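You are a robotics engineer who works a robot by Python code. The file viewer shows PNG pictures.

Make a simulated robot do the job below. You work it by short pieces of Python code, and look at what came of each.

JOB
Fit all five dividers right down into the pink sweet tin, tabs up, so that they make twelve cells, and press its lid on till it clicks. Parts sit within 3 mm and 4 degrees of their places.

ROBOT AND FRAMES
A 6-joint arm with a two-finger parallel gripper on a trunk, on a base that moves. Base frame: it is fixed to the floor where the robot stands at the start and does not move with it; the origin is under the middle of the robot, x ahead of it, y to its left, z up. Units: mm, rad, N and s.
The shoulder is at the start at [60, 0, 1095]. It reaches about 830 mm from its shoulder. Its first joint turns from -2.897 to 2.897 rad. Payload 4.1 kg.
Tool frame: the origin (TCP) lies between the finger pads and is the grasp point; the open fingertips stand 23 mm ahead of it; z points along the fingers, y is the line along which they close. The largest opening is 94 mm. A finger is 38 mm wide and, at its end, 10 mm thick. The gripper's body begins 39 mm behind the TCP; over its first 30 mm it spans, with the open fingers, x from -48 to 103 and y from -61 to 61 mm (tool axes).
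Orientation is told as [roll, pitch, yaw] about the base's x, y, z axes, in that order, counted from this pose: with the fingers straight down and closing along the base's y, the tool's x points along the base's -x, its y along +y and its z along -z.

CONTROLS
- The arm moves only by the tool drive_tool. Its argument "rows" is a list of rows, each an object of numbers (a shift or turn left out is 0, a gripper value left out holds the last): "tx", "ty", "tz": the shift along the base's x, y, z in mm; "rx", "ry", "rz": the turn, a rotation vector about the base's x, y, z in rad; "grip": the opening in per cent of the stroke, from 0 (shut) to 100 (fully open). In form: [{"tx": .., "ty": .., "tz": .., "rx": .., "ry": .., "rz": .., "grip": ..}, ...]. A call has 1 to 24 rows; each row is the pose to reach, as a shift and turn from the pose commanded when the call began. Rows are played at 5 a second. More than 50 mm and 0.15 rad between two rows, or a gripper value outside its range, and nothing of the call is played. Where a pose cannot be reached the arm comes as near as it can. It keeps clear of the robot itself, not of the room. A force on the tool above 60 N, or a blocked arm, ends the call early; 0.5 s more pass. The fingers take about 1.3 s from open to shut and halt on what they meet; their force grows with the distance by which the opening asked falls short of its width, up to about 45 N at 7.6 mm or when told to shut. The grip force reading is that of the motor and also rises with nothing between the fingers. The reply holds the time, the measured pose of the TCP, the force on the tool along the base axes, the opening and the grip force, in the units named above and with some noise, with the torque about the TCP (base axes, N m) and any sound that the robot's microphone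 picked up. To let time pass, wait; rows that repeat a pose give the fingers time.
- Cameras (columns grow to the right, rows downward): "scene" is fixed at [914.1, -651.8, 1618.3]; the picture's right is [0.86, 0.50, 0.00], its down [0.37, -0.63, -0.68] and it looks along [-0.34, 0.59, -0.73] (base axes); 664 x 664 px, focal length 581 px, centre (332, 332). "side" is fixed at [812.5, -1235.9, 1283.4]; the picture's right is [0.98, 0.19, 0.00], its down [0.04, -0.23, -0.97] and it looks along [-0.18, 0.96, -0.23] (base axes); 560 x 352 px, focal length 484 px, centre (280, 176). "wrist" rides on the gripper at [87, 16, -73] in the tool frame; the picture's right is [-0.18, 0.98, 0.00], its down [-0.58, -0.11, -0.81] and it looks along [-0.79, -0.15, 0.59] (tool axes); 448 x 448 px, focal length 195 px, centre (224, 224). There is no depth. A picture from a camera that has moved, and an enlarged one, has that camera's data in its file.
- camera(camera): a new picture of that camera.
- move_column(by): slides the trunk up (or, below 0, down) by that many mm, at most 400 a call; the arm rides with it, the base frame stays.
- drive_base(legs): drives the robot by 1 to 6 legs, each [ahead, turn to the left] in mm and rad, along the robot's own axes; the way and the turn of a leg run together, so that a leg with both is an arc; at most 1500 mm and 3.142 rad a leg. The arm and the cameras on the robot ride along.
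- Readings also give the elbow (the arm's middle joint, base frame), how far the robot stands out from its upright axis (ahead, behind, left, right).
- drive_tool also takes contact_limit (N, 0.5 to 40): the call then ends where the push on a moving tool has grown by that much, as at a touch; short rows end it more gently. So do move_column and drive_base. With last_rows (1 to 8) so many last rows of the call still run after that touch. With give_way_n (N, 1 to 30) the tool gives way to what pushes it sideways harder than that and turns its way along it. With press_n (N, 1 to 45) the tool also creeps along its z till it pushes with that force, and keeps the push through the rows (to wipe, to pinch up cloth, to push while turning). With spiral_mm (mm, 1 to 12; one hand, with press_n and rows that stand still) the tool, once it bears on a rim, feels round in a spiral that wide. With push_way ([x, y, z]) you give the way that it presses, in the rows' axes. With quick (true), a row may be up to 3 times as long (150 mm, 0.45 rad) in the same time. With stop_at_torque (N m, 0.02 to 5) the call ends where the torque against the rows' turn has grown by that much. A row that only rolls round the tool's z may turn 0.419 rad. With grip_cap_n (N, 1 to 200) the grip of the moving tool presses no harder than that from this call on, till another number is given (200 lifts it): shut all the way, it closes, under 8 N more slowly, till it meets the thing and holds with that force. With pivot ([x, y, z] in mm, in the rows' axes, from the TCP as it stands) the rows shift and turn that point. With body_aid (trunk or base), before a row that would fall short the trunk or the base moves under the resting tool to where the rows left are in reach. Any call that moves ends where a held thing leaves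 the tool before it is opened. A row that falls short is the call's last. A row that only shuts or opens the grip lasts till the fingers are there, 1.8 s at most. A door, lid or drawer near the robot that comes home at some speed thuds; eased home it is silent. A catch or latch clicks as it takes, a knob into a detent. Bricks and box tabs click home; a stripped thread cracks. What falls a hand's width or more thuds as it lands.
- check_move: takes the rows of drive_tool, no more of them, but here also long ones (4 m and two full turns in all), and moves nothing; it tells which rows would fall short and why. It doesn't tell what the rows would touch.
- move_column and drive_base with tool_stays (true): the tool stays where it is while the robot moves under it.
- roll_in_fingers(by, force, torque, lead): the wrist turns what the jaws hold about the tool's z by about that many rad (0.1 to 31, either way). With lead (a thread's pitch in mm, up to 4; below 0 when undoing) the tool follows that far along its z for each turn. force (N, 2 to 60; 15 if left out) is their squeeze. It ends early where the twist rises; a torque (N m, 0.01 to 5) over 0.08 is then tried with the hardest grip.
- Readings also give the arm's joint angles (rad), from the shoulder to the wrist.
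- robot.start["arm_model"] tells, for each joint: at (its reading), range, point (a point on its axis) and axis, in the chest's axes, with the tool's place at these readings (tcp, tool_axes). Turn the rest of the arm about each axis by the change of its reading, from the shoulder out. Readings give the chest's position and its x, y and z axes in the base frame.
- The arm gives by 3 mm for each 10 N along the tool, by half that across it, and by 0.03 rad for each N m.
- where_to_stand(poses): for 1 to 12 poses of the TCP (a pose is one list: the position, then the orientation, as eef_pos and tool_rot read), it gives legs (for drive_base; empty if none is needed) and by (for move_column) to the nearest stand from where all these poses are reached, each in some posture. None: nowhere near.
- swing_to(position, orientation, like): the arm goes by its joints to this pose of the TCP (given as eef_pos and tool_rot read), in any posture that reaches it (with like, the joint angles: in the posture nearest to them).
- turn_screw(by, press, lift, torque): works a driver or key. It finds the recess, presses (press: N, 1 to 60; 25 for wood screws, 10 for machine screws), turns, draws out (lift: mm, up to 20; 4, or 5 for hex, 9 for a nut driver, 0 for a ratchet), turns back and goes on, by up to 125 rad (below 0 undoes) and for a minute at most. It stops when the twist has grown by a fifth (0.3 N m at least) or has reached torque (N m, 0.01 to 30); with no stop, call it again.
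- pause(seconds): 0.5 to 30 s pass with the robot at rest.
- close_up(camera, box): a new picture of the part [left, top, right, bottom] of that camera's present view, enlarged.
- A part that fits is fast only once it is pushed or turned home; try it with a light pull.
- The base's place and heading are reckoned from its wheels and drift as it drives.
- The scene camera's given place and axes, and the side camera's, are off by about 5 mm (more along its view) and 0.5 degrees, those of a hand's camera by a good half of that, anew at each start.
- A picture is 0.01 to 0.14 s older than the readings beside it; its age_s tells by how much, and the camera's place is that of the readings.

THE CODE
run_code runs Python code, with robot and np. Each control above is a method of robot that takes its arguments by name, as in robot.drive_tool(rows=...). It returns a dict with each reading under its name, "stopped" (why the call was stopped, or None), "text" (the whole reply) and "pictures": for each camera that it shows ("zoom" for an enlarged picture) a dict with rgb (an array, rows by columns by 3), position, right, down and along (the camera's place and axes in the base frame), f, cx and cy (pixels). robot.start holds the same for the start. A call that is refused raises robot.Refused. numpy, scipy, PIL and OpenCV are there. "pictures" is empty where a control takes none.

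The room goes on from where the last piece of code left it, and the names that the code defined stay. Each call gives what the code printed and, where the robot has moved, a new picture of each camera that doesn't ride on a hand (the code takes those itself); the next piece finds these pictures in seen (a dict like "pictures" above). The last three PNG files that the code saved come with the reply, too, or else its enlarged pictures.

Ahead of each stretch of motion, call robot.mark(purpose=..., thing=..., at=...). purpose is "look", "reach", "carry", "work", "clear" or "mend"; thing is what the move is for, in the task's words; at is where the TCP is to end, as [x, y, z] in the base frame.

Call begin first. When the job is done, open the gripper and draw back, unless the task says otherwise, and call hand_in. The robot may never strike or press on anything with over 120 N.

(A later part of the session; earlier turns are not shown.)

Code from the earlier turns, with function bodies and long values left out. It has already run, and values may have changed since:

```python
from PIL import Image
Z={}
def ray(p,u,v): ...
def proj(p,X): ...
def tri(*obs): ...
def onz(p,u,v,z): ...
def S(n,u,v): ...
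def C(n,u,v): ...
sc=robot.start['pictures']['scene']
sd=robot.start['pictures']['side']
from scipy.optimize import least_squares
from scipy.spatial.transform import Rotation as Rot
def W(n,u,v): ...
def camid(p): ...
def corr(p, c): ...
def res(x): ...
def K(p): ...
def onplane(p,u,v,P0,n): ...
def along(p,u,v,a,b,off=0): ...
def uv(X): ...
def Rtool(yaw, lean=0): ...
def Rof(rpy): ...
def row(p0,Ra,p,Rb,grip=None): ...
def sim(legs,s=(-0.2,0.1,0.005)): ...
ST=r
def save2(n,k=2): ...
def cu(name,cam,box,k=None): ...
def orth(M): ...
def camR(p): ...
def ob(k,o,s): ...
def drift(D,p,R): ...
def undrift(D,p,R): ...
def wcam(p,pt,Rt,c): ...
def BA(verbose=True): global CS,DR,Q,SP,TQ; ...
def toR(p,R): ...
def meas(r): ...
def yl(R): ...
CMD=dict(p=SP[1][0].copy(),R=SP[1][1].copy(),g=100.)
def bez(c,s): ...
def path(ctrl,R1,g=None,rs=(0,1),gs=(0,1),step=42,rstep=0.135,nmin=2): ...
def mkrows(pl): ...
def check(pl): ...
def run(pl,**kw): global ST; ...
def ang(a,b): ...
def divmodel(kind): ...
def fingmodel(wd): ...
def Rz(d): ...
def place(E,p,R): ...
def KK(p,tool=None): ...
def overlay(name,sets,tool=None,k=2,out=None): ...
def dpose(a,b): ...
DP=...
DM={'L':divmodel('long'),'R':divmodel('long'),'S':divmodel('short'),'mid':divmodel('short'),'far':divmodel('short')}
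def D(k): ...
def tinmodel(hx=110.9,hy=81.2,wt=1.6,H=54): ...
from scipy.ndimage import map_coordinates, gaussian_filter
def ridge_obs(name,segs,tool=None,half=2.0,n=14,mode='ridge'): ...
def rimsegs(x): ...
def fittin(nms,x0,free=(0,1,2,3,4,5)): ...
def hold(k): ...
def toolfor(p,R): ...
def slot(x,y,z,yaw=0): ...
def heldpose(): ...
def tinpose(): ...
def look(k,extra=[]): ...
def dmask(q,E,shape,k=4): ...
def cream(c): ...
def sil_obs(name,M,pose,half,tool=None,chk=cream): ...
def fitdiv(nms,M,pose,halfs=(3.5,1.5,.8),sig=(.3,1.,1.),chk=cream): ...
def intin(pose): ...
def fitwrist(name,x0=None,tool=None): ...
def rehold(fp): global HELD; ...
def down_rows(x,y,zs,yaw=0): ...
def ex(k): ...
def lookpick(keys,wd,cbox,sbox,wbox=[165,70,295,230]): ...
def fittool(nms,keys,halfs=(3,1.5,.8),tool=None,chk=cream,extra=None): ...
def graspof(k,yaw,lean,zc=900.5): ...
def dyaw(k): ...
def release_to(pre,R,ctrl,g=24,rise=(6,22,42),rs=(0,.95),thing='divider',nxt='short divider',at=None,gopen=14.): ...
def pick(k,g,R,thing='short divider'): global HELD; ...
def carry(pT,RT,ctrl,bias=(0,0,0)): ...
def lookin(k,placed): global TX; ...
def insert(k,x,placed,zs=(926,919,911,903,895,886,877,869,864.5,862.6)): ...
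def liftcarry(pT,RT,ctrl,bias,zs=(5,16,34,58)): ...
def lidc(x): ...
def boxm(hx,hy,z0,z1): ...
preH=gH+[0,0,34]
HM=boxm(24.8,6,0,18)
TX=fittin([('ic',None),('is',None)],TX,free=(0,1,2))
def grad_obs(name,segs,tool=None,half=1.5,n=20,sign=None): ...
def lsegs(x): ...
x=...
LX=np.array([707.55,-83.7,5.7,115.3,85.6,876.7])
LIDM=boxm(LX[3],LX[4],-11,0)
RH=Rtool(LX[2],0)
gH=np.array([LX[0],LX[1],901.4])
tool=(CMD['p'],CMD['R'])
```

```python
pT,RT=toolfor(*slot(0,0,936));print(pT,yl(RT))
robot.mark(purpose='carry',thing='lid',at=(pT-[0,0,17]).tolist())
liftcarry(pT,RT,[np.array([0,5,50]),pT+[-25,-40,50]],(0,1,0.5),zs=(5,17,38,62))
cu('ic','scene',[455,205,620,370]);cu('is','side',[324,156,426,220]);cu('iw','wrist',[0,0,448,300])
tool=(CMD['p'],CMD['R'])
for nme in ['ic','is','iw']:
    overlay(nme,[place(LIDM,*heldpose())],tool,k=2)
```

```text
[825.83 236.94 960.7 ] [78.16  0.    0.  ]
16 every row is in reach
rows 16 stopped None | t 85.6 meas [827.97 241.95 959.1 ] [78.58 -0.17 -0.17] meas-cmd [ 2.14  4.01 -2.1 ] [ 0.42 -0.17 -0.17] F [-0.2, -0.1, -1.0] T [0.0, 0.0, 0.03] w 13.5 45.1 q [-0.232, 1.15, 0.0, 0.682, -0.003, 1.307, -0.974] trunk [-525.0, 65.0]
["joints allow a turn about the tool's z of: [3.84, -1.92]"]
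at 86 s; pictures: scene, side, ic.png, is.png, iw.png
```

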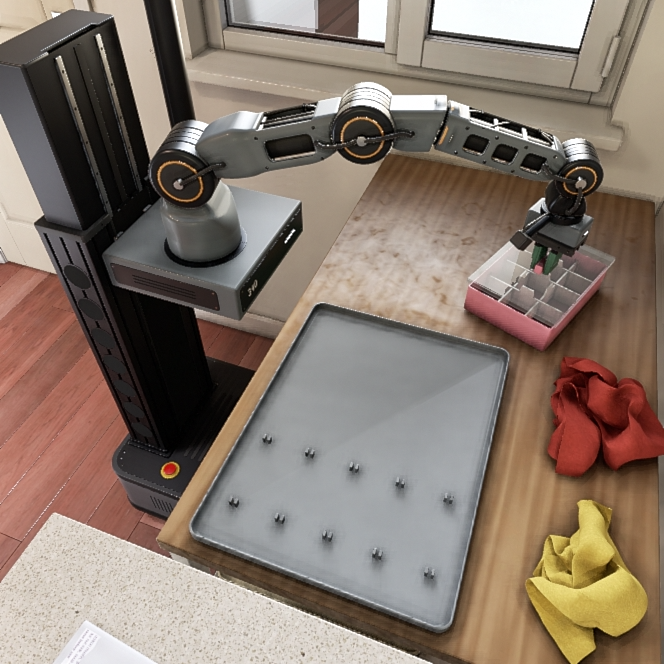

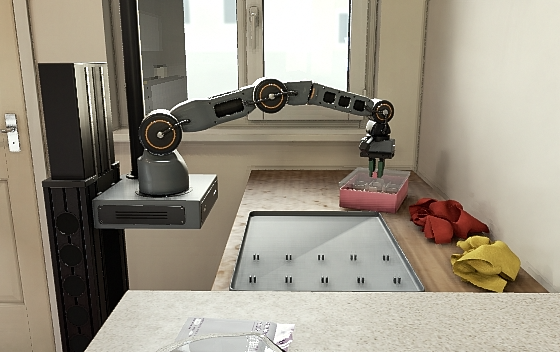

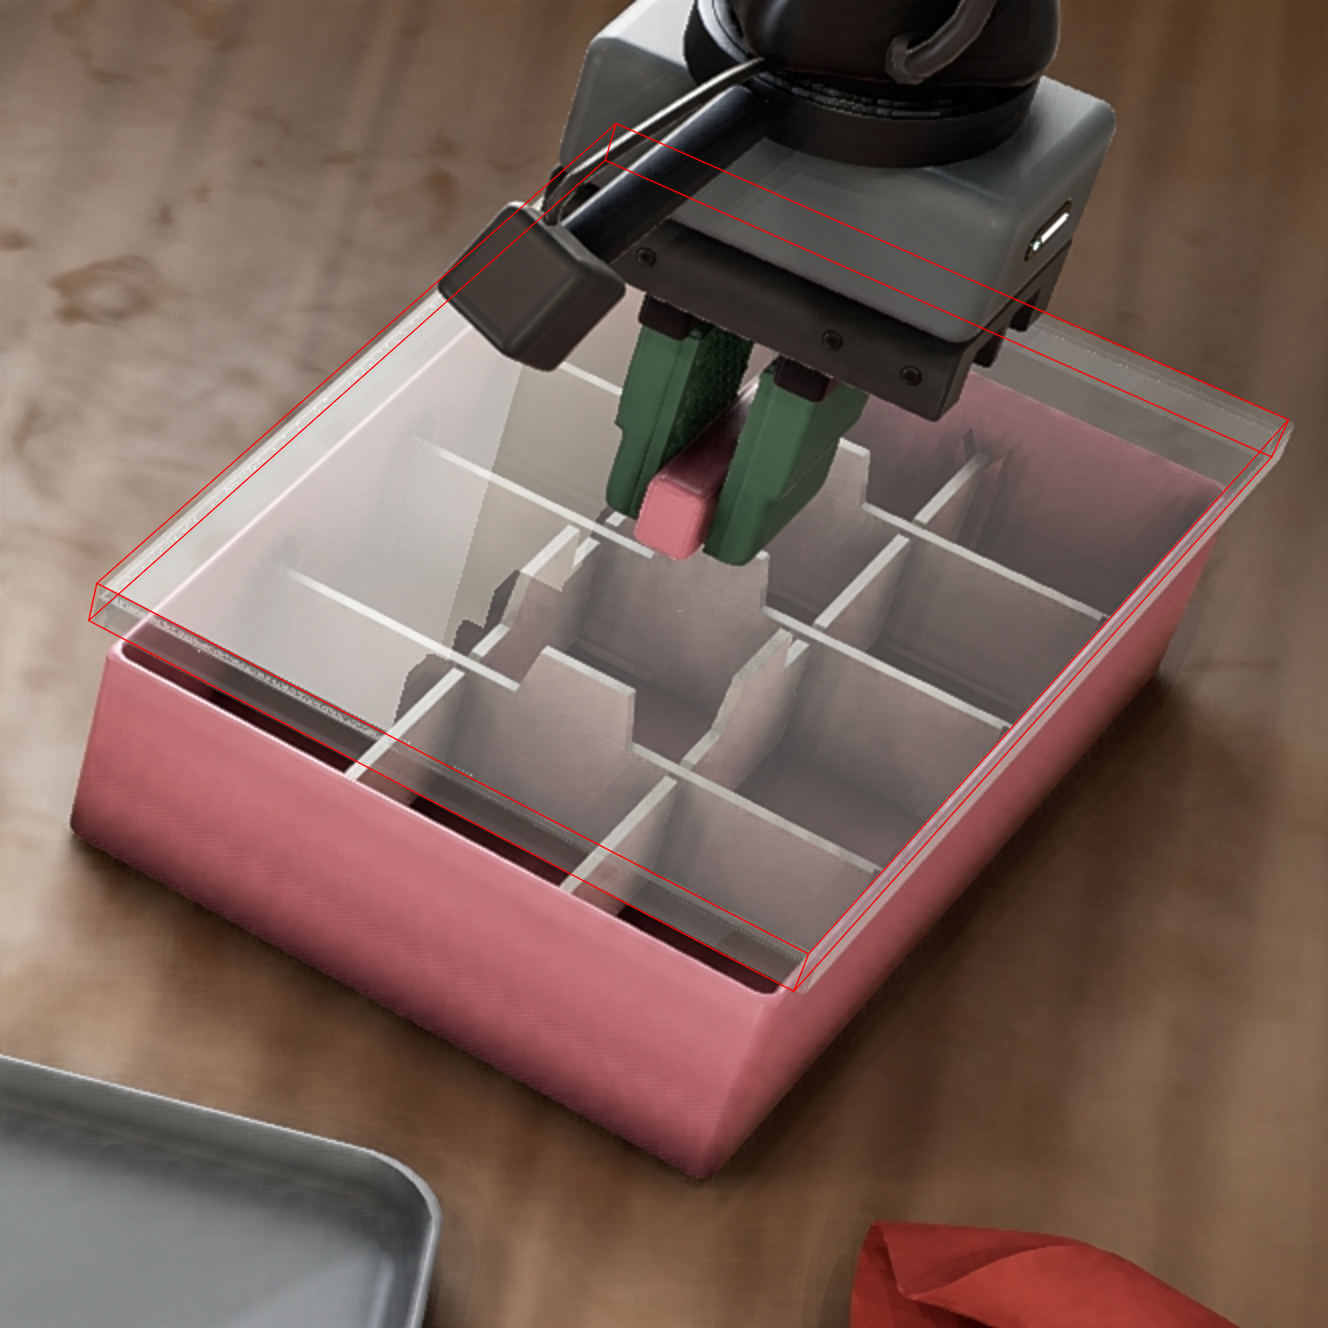

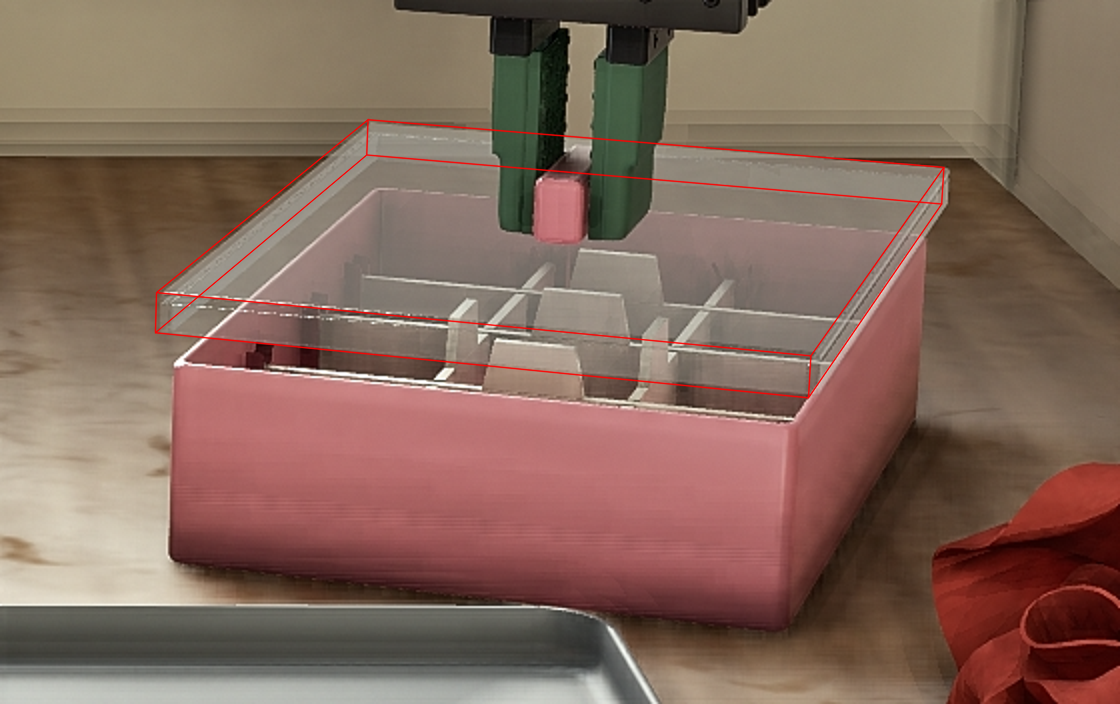

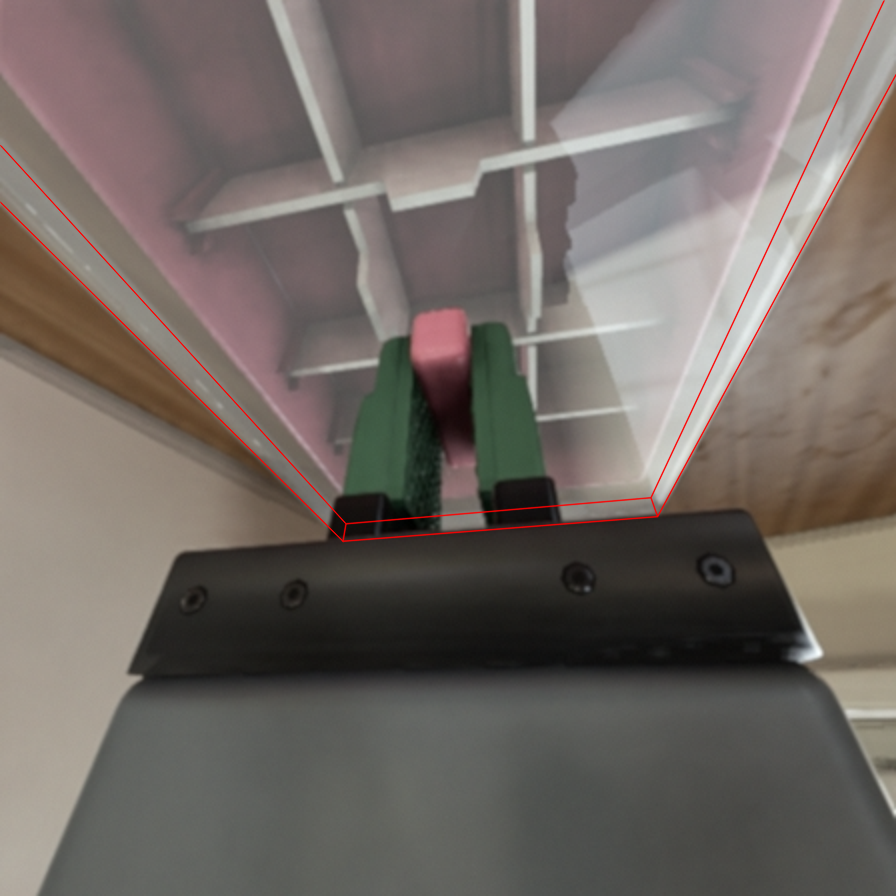

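```python
hp=heldpose()
cor=np.array([[-LX[3],LX[4],-5],[-LX[3],-LX[4],-5],[LX[3],-LX[4],-5],[LX[3],LX[4],-5]])@hp[1].T+hp[0]
tiles=[]
for cam,base in (('scene',sc),('side',sd)):
    rowt=[]
    for i,c in enumerate(cor):
        u,v=proj(K(base),c);nm=f'k_{cam}{i}'
        h=14 if cam=='scene' else 9
        w_=h if cam=='scene' else 14
        r=robot.close_up(camera=cam,box=[int(u-w_),int(v-h),int(u+w_),int(v+h)]);p=dict(r['pictures']['zoom'])
        im=p['rgb'];H_,W_=im.shape[:2]
        uc,vc=proj(K(p),c);s_=330 if cam=='scene' else 330
        x0=int(np.clip(uc-s_/2,0,W_-s_));y0=int(np.clip(vc-s_/2,0,H_-s_))
        p['rgb']=im[y0:y0+s_,x0:x0+s_].copy();p['cx']-=x0;p['cy']-=y0;Z[nm]=p
        print(nm,p['f'],x0,y0)
        rowt.append(np.array(Image.fromarray(p['rgb']).resize((660,660),Image.BICUBIC)))
    Image.fromarray(np.vstack([np.hstack(rowt[:2]),np.hstack(rowt[2:])])).save(f'k_{cam}.png')
```

```text
k_scene0 9294.5 176 176
k_scene1 9294.5 177 177
k_scene2 9294.5 169 171
k_scene3 9294.5 182 173
k_side0 7736.9 118 15
k_side1 7736.9 127 12
k_side2 7736.9 129 22
k_side3 7736.9 122 16
at 86 s; pictures: k_scene.png, k_side.png
```

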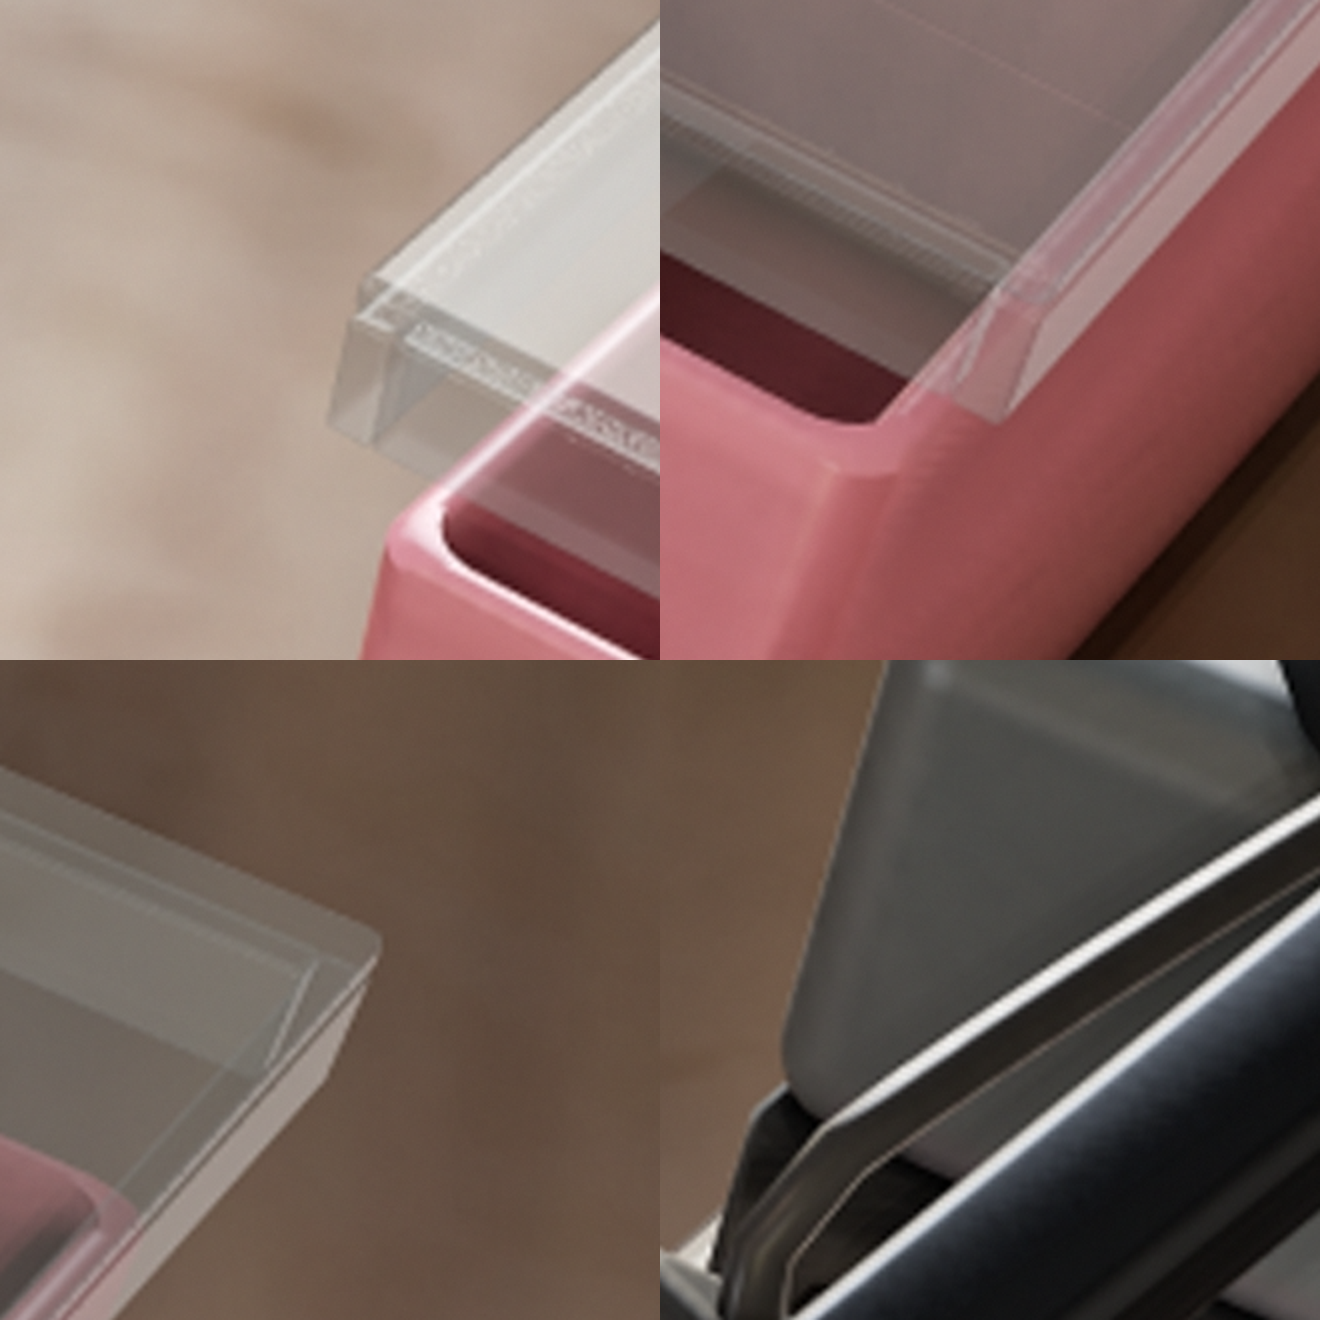

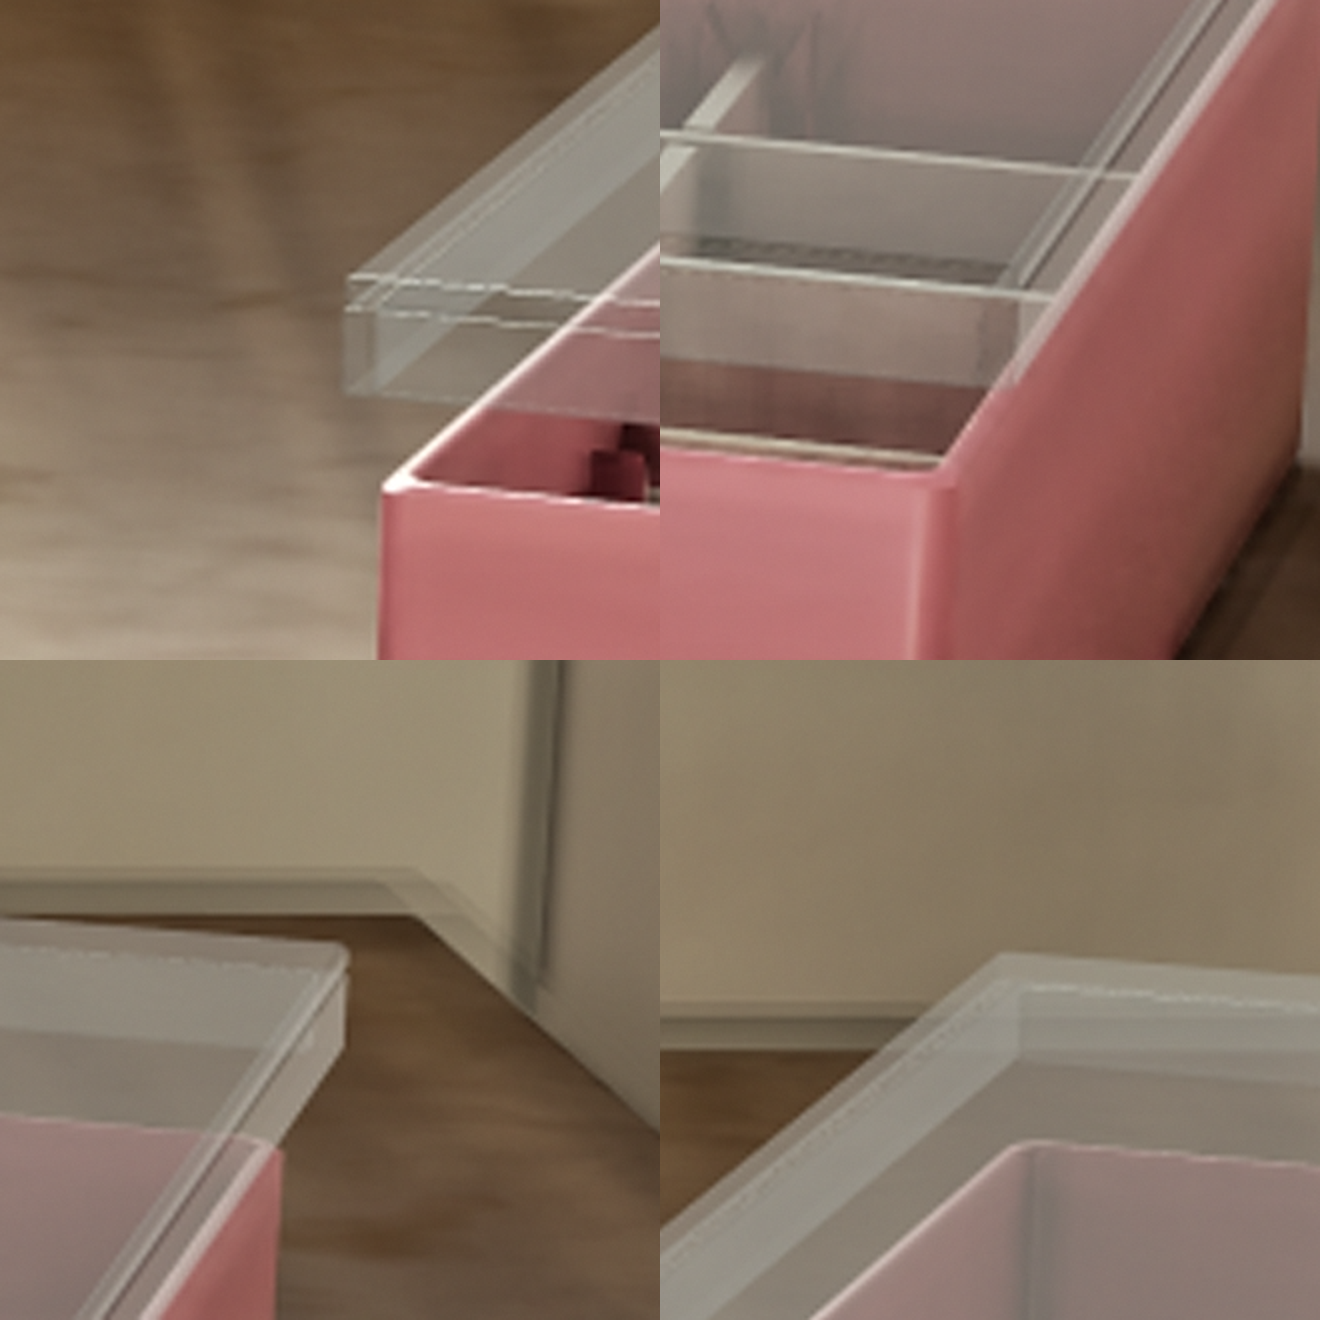

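```python
sg={0:(-1,1),1:(-1,-1),2:(1,-1),3:(1,1)}
ko=[('k_scene0',0,0,366,272),('k_scene0',0,1,326,430),('k_scene1',1,1,343,425),('k_scene2',2,0,387,270),('k_scene2',2,1,327,418),
('k_side0',0,0,346,274),('k_side0',0,1,344,394),('k_side1',1,1,356,388),('k_side1',1,0,361,265),('k_side2',2,0,351,284),('k_side2',2,1,345,385),('k_side3',3,0,342,292)]
def lps(x): return hp[0]+hp[1]@x[:3],hp[1]@Rot.from_rotvec(np.radians(x[3:6])).as_matrix()
def f(x):
    p,R=lps(x);r=[]
    for nm,i,b,u,v in ko:
        X=p+R@[sg[i][0]*x[6],sg[i][1]*x[7],-b*x[8]];q=K(Z[nm]);r+=list((proj(q,X)-[u/2,v/2])*np.linalg.norm(X-q['position'])/q['f'])
    return np.r_[r,(x[6]-x[7]-29.75)*.5]
s=least_squares(f,[0,0,0,0,0,0,115.3,85.6,11]);print(s.x,s.fun);fp=lps(s.x);print(intin(fp))
print('sd',0.2*np.sqrt(np.diag(np.linalg.inv(s.jac.T@s.jac))))
LIDM=boxm(s.x[6],s.x[7],-s.x[8],0);LH=s.x[8]
TB=boxm(111.5,81.8,0,54.3)
for cam in ('scene','side'):
    rowt=[]
    for i in range(4):
        overlay(f'k_{cam}{i}',[place(LIDM,*fp),place(TB,np.array([TX[0],TX[1],862.6]),Rz(TX[2]))],out='tmp')
        rowt.append(np.array(Image.open('tmp.png')))
    Image.fromarray(np.vstack([np.hstack(rowt[:2]),np.hstack(rowt[2:])])).save(f'k_{cam}.png')
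import os;os.remove('tmp.png')
```

```text
[ -0.37  -1.65   0.33  -0.25   0.3    0.18 115.72  85.96  10.97] [-0.24  0.34  0.2  -0.18  0.01 -0.13  0.32  0.05 -0.06  0.08  0.09  0.16  0.01 -0.13 -0.13 -0.07 -0.    0.   -0.06 -0.23 -0.08  0.36 -0.14 -0.15
  0.01]
(array([  0.6 ,  -1.45, 936.83]), array([ 0.18,  0.3 , -0.25]))
sd [0.24 0.08 0.13 0.05 0.05 0.03 0.19 0.06 0.13]
at 86 s; pictures: k_scene.png, k_side.png
```

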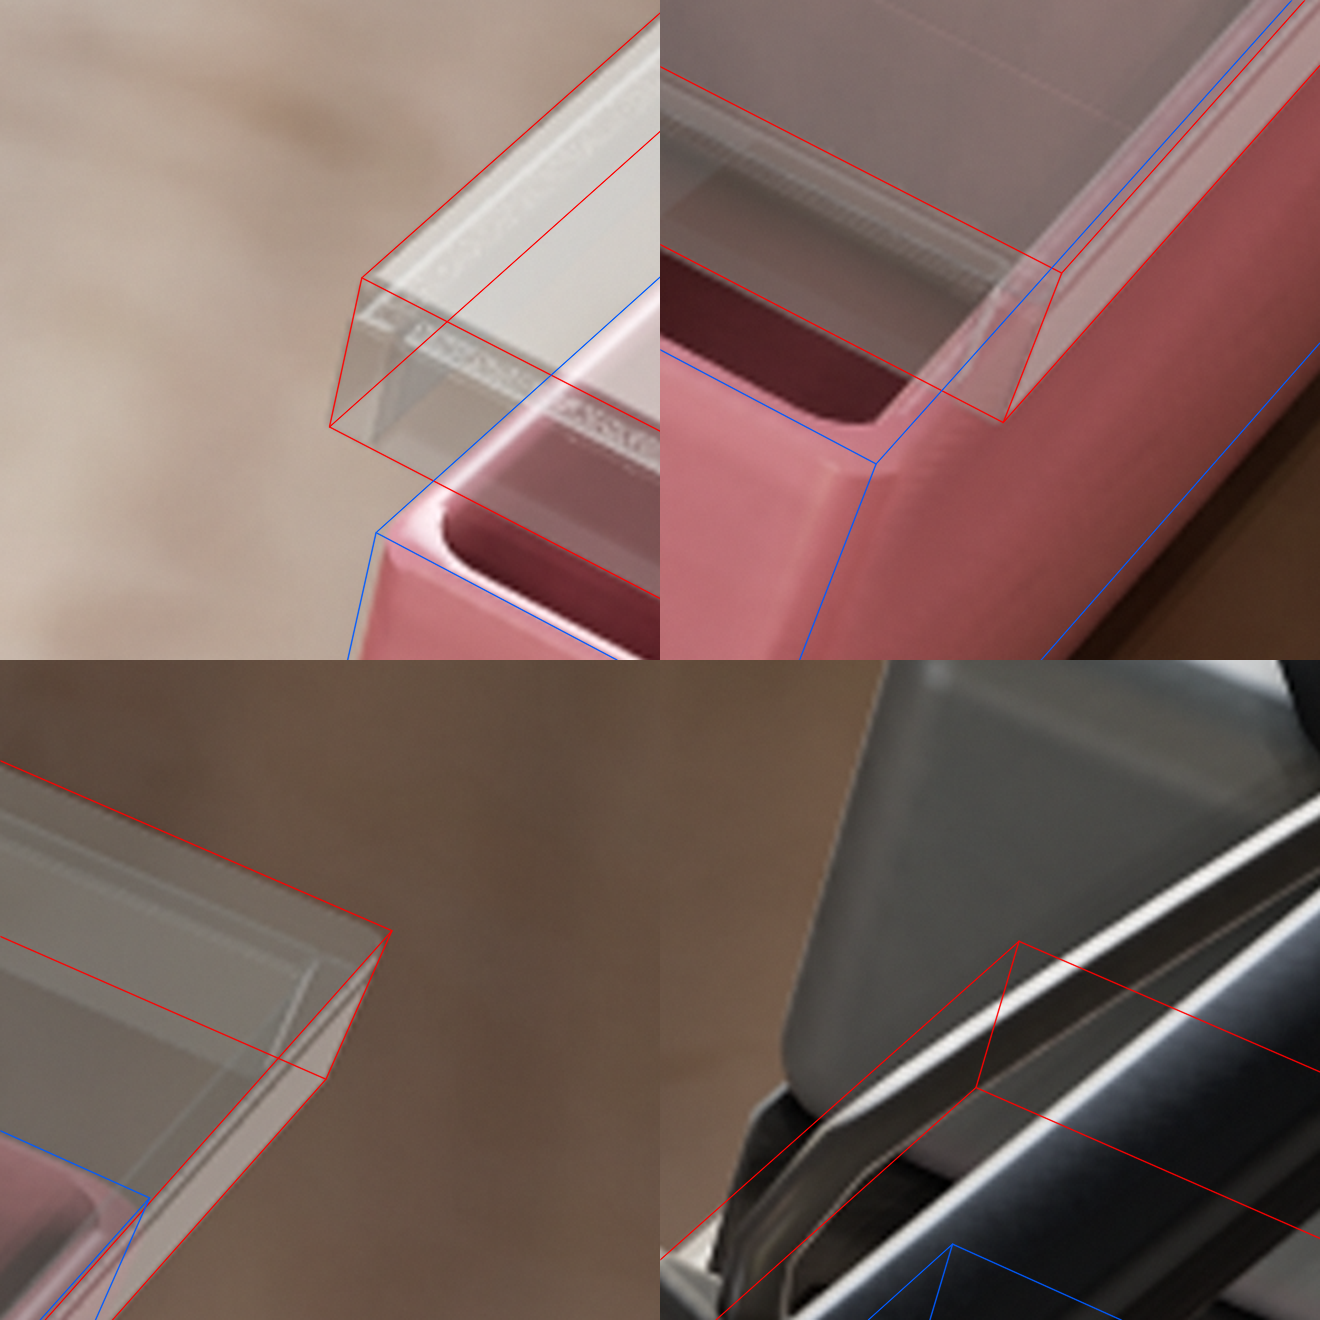

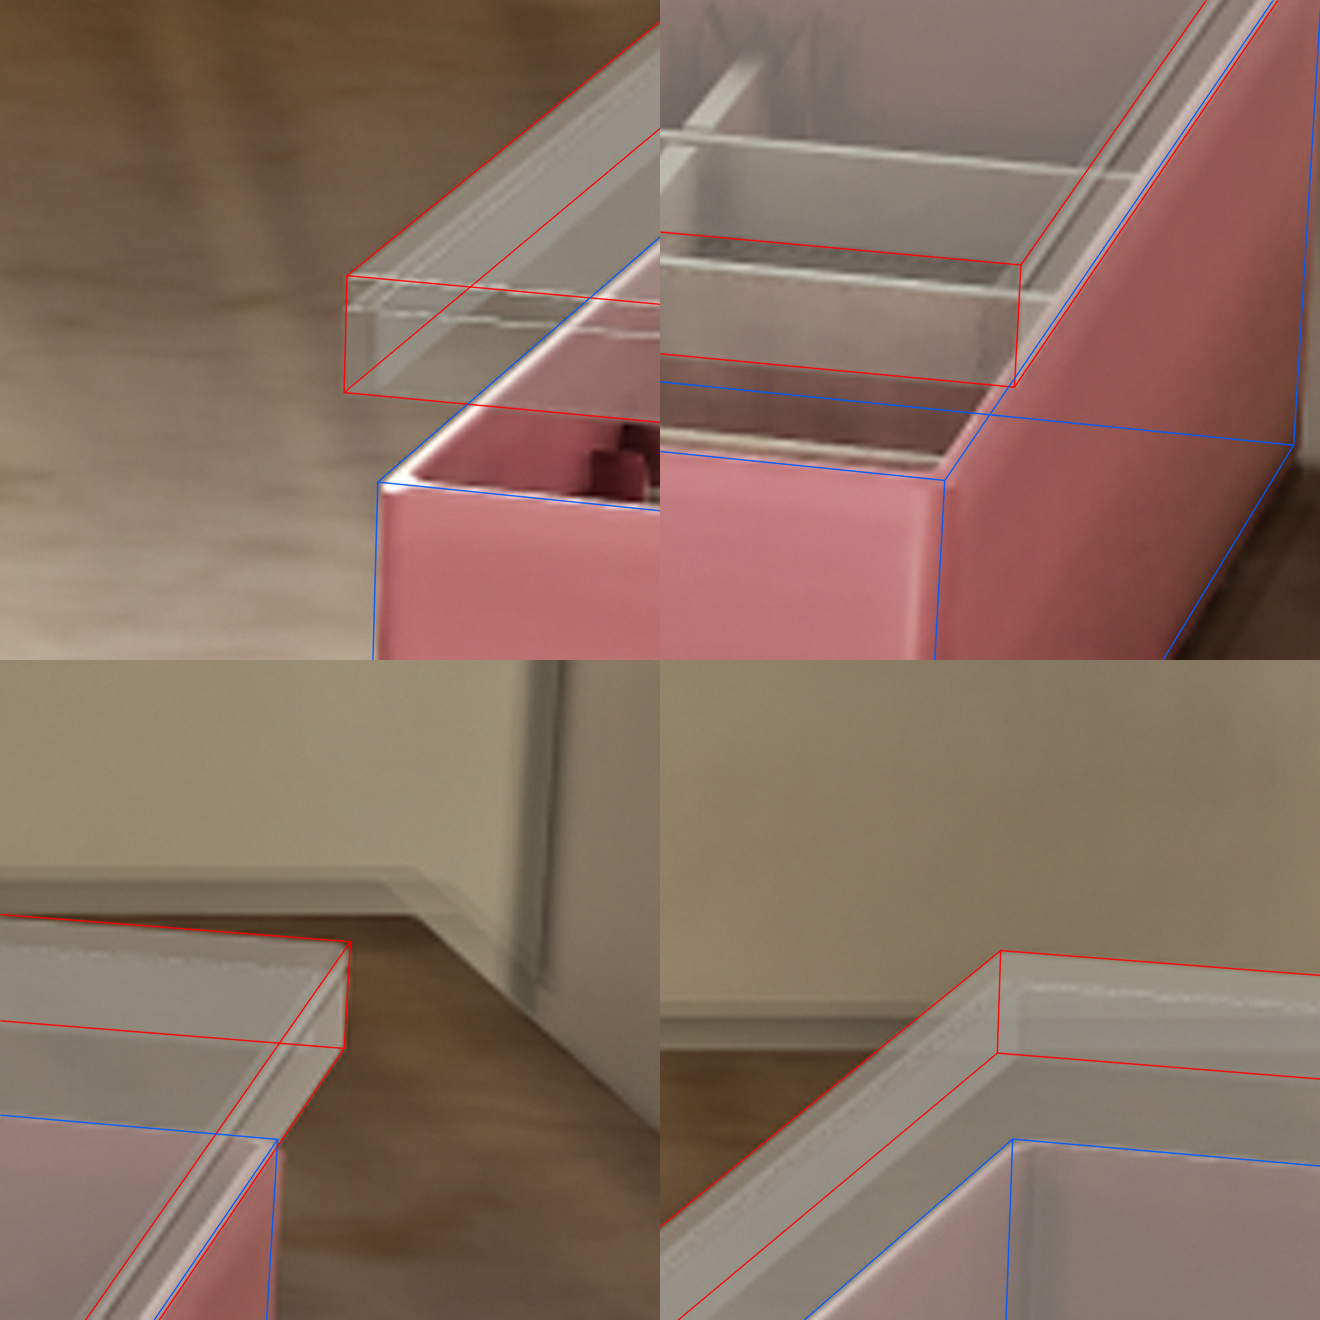

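```python
def pink_obs(name,segs,half=2.5,n=20):
    p=Z[name];q=KK(p);im=p['rgb'].astype(float);g=gaussian_filter((im[:,:,2]-im[:,:,1]+0.3*(im[:,:,0]-im[:,:,1]))/(im.sum(2)+30),0.5);out=[]
    for j,(a,b) in enumerate(segs):
        for s in np.linspace(.1,.9,n if j<4 else 8):
            X=a+(b-a)*s;u=proj(q,X);d=proj(q,X+(b-a)*.01)-u;d/=np.linalg.norm(d);nn=np.array([-d[1],d[0]])
            sc_=q['f']/((X-q['position'])@q['along']);tt=np.arange(-half*sc_-1,half*sc_+1,.1)
            pr=np.mean([map_coordinates(g,[u[1]+tt*nn[1]+k*d[1]-.5,u[0]+tt*nn[0]+k*d[0]-.5],order=1) for k in range(-5,6)],0)
            if pr[0]>pr[-1]: nn=-nn;pr=pr[::-1];tt=-tt[::-1]
            lo,hi=pr[:8].mean(),pr[-8:].mean()
            if hi-lo<.03: continue
            i=np.argmax(pr>lo+.35*(hi-lo));out.append((q,j,s,u+tt[i]*nn,nn,sc_))
    return out
def tsegs(x):
    hx,hy,z0,z1=x[3:7];rr=.0
    c=lambda a,b,z:np.array([x[0],x[1],z])+Rz(x[2])@[a,b,0]
    return [(c(-hx,hy,z1),c(hx,hy,z1)),(c(hx,hy,z1),c(hx,-hy,z1)),(c(-hx,-hy,z0),c(hx,-hy,z0)),(c(-hx,hy,z0),c(-hx,-hy,z0)),(c(-hx,hy,z0),c(-hx,hy,z1)),(c(hx,-hy,z0),c(hx,-hy,z1))]
x=np.array([824.91,236.96,78.33,112,82.2,862.4,916.9,0.3])
for it in range(2):
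    O=[o for nm in ('tin_c','tin_s','tin','s_tin') for o in pink_obs(nm,tsegs(x))]
    def f(x):
        sgm=tsegs(x);return np.r_[[(proj(q,sgm[j][0]+(sgm[j][1]-sgm[j][0])*s)-u)@nn/k+(x[7] if j>3 else 0) for q,j,s,u,nn,k in O],(x[3]-x[4]-29.75)*3]
    s=least_squares(f,x,loss='soft_l1',f_scale=.15);x=s.x;print(x,np.bincount([o[1] for o in O]),np.median(np.abs(s.fun)))
print('offset in tin frame',Rz(78.33).T@[x[0]-824.91,x[1]-236.96,0],x[2]-78.33)
```

```text
[825.72 236.04  78.42 111.78  81.84 861.85 917.47  -0.03] [80 80 80 70 30 30] 0.10775232110729893
[825.78 235.95  78.42 111.81  81.81 861.92 917.51  -0.03] [80 80 80 70 30 30] 0.10361388682443291
offset in tin frame [-0.81 -1.05  0.  ] 0.09298312485339011
at 86 s; pictures: none, as the robot has not moved
```

```python
rehold(fp)
lx,ly,lyaw=-0.6,-0.4,0.05
pl=down_rows(lx,ly,[934,931,928.5,926,923.5,921,919.5],lyaw)
robot.mark(purpose='carry',thing='lid',at=pl[-1][0].tolist())
z0m=meas(ST)[0][2]
r=run(pl,contact_limit=6)
print('sunk',z0m-meas(r)[0][2],'lid top about',936.83-(z0m-meas(r)[0][2]));print(r['text'])
cu('ic','scene',[455,205,620,370]);cu('is','side',[324,156,426,220])
for nme in ['ic','is']: overlay(nme,[place(LIDM,*slot(lx,ly,920.2,lyaw))],k=2)
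```

```text
rows 7 stopped None | t 87.3 meas [825.17 239.55 945.1 ] [78.35  0.17 -0.06] meas-cmd [0.53 2.71 1.22] [ 0.33 -0.12 -0.31] F [3.0, 1.0, 3.6] T [-0.07, 0.01, -0.04] w 13.5 44.8 q [-0.229, 1.154, 0.0, 0.724, 0.002, 1.264, -0.976] trunk [-525.0, 65.0]
["joints allow a turn about the tool's z of: [3.84, -1.92]"]
sunk 14.0 lid top about 922.83
t: 87.3
eef_pos: [825.8, 238.6, 945.1]
tool_rot: [-0.001, -0.003, 1.366]
force: [3.0, 1.0, 3.6]
ft_torque: [-0.07, 0.01, -0.04]
gripper_width: 13.5
gripper_force: 44.8
joint angles: [-0.229, 1.154, 0.0, 0.724, 0.002, 1.264, -0.976]
elbow: [522.3, 113.3, 1190.1]
joints allow a turn about the tool's z of: [3.84, -1.92]
trunk travel left (down, up): [-525.0, 65.0]
robot x, y, heading: [180.5, -15.0, 0.157]
stands out: [730.0, 258.0, 273.0, 268.0]
chest position: [182.4, -12.5, 1095.2]
chest axes: [[0.987, 0.161, -0.0001], [-0.161, 0.987, -0.0001], [0.0001, 0.0001, 1.0]]
at 87 s; pictures: scene, side, ic.png, is.png
```

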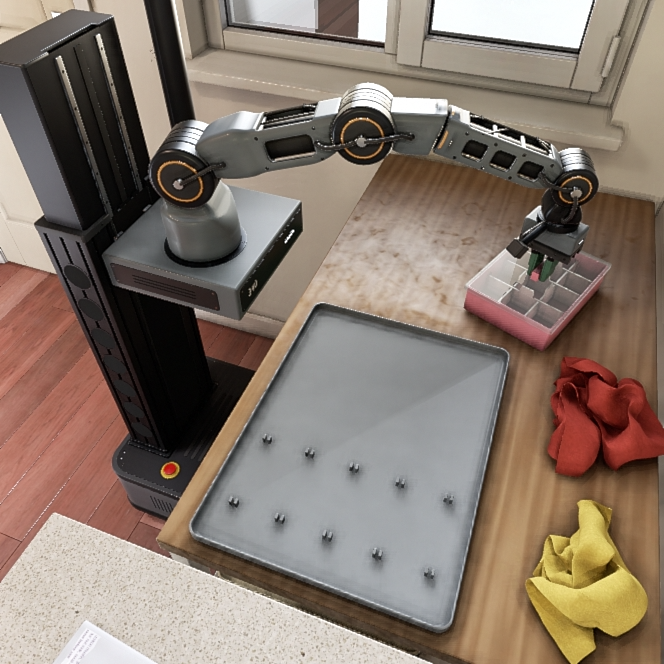

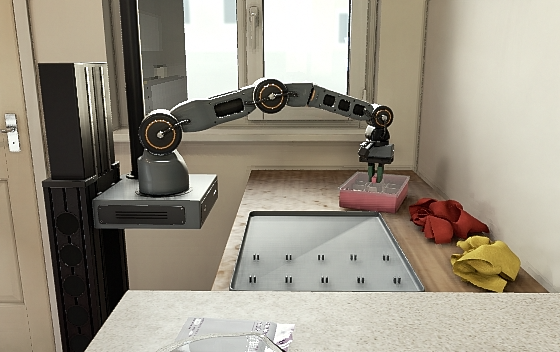

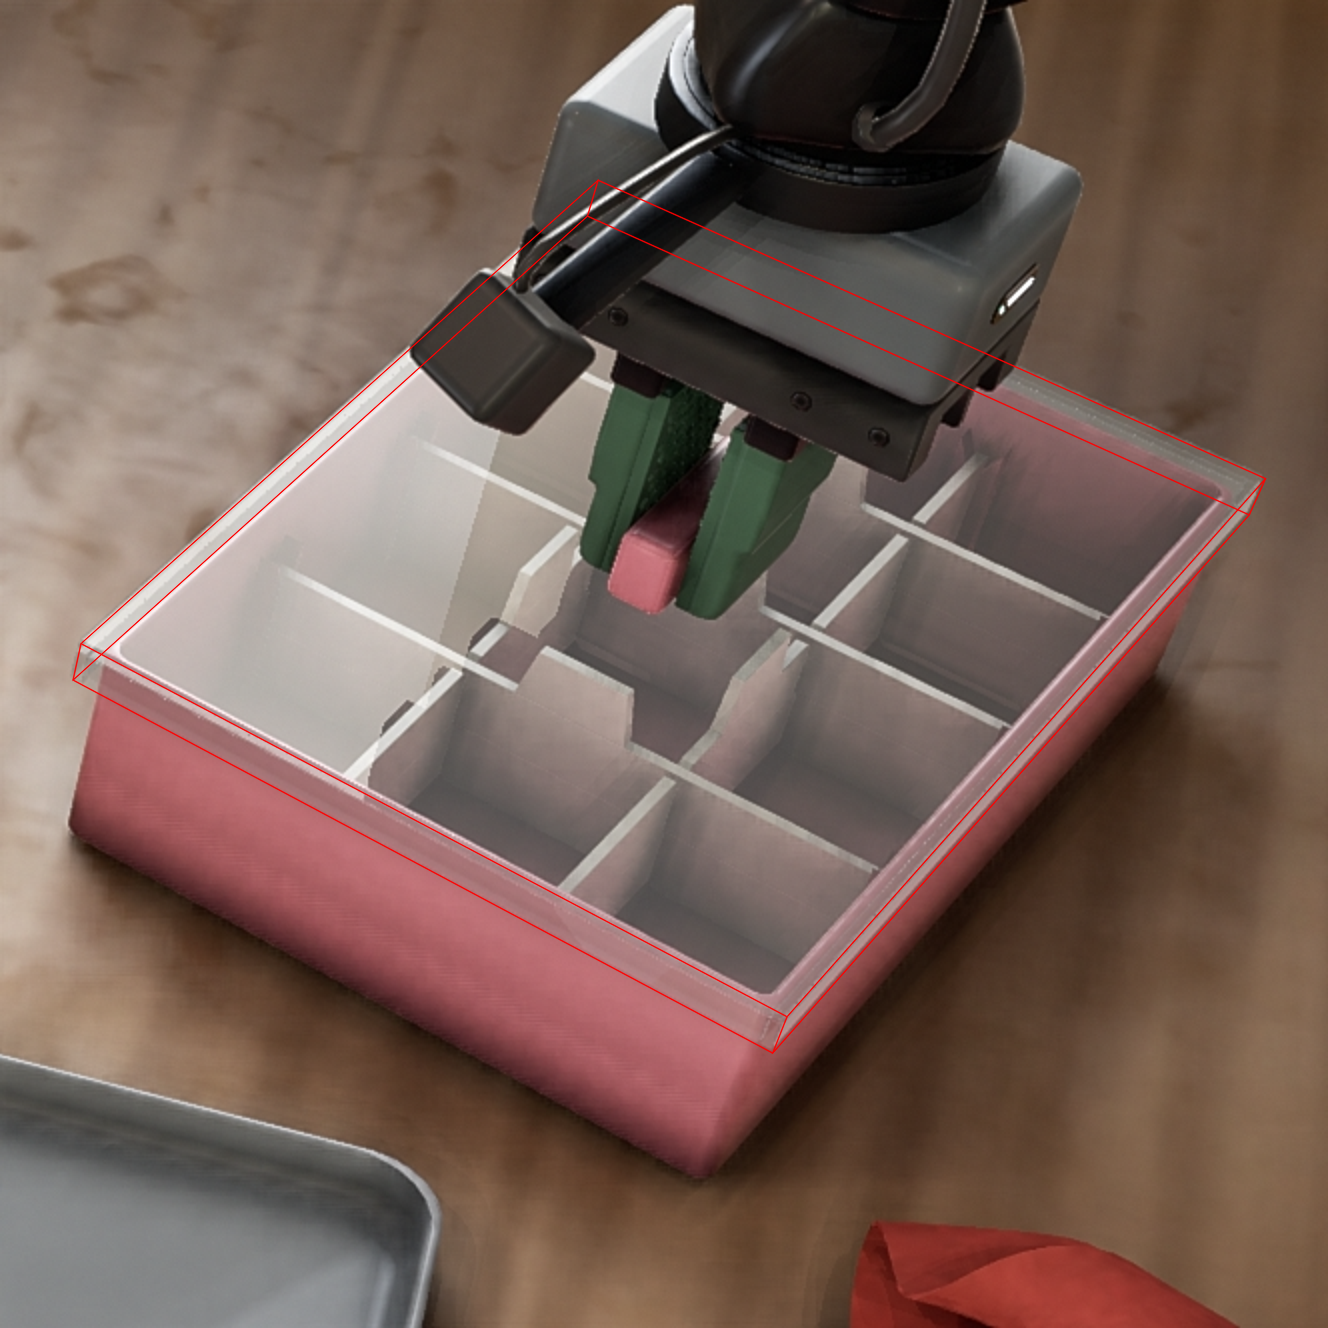

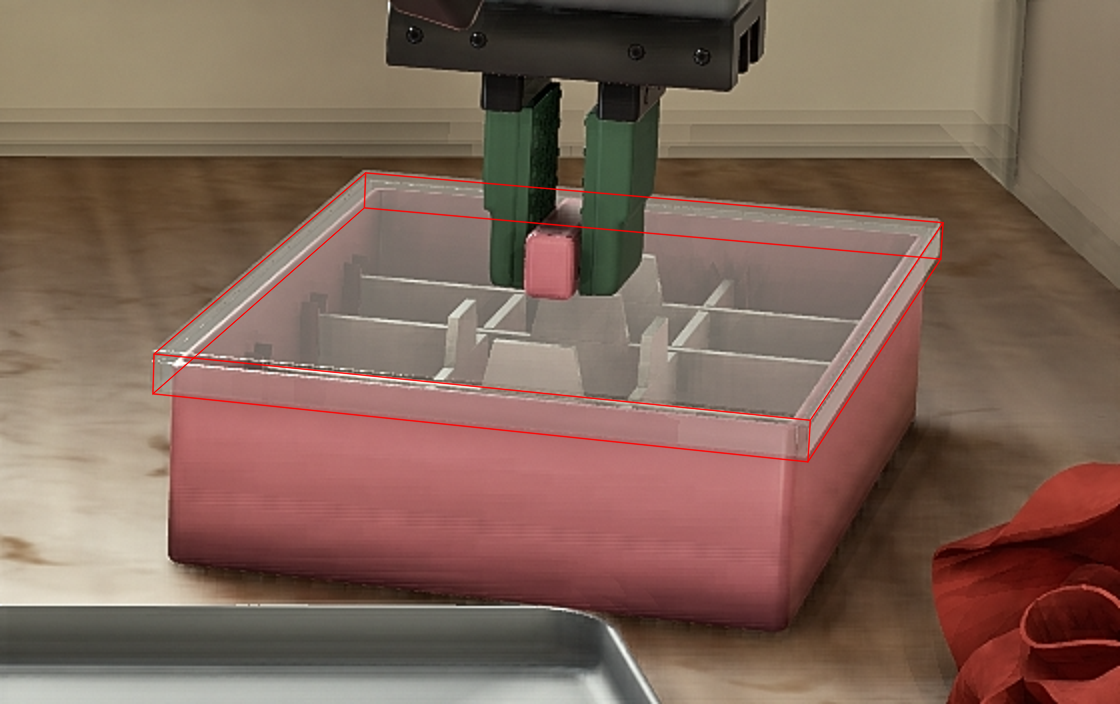

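```python
p0=CMD['p'].copy()+[0.4,0.1,0]
pl=[(p0-[0,0,z],CMD['R'],None) for z in (1,2.2,3.4,4.6,5.8,6.8,6.8,6.8)]
robot.mark(purpose='work',thing='lid',at=(p0-[0,0,1]).tolist())
r=run(pl);print(r['text'])
cu('ic','scene',[455,205,620,370]);cu('is','side',[324,156,426,220])
for nme in ['ic','is']: overlay(nme,[place(LIDM,*slot(lx,ly,920.2,lyaw))],k=2)
```

```text
rows 8 stopped None | t 89.0 meas [825.97 240.15 943.9 ] [78.35  0.23 -0.17] meas-cmd [0.93 3.21 6.82] [ 0.33 -0.07 -0.42] F [5.1, 1.0, 13.1] T [-0.21, 0.25, -0.05] w 13.5 45.1 q [-0.23, 1.159, 0.0, 0.717, 0.002, 1.262, -0.976] trunk [-525.0, 65.0]
['mean force: [5.18, 0.81, 13.65]', "joints allow a turn about the tool's z of: [3.84, -1.92]", 'heard: snap']
t: 89.0
eef_pos: [826.6, 239.2, 943.9]
tool_rot: [-0.003, -0.004, 1.366]
force: [5.1, 1.0, 13.1]
mean force: [5.18, 0.81, 13.65]
ft_torque: [-0.21, 0.25, -0.05]
gripper_width: 13.5
gripper_force: 45.1
joint angles: [-0.23, 1.159, 0.0, 0.717, 0.002, 1.262, -0.976]
elbow: [517.3, 112.8, 1186.0]
joints allow a turn about the tool's z of: [3.84, -1.92]
trunk travel left (down, up): [-525.0, 65.0]
robot x, y, heading: [180.5, -15.0, 0.156]
stands out: [730.0, 258.0, 273.0, 268.0]
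chest position: [181.9, -12.8, 1095.2]
chest axes: [[0.987, 0.1606, 0.0005], [-0.1606, 0.987, 0.0001], [-0.0005, -0.0002, 1.0]]
heard: snap
at 89 s; pictures: scene, side, ic.png, is.png
```

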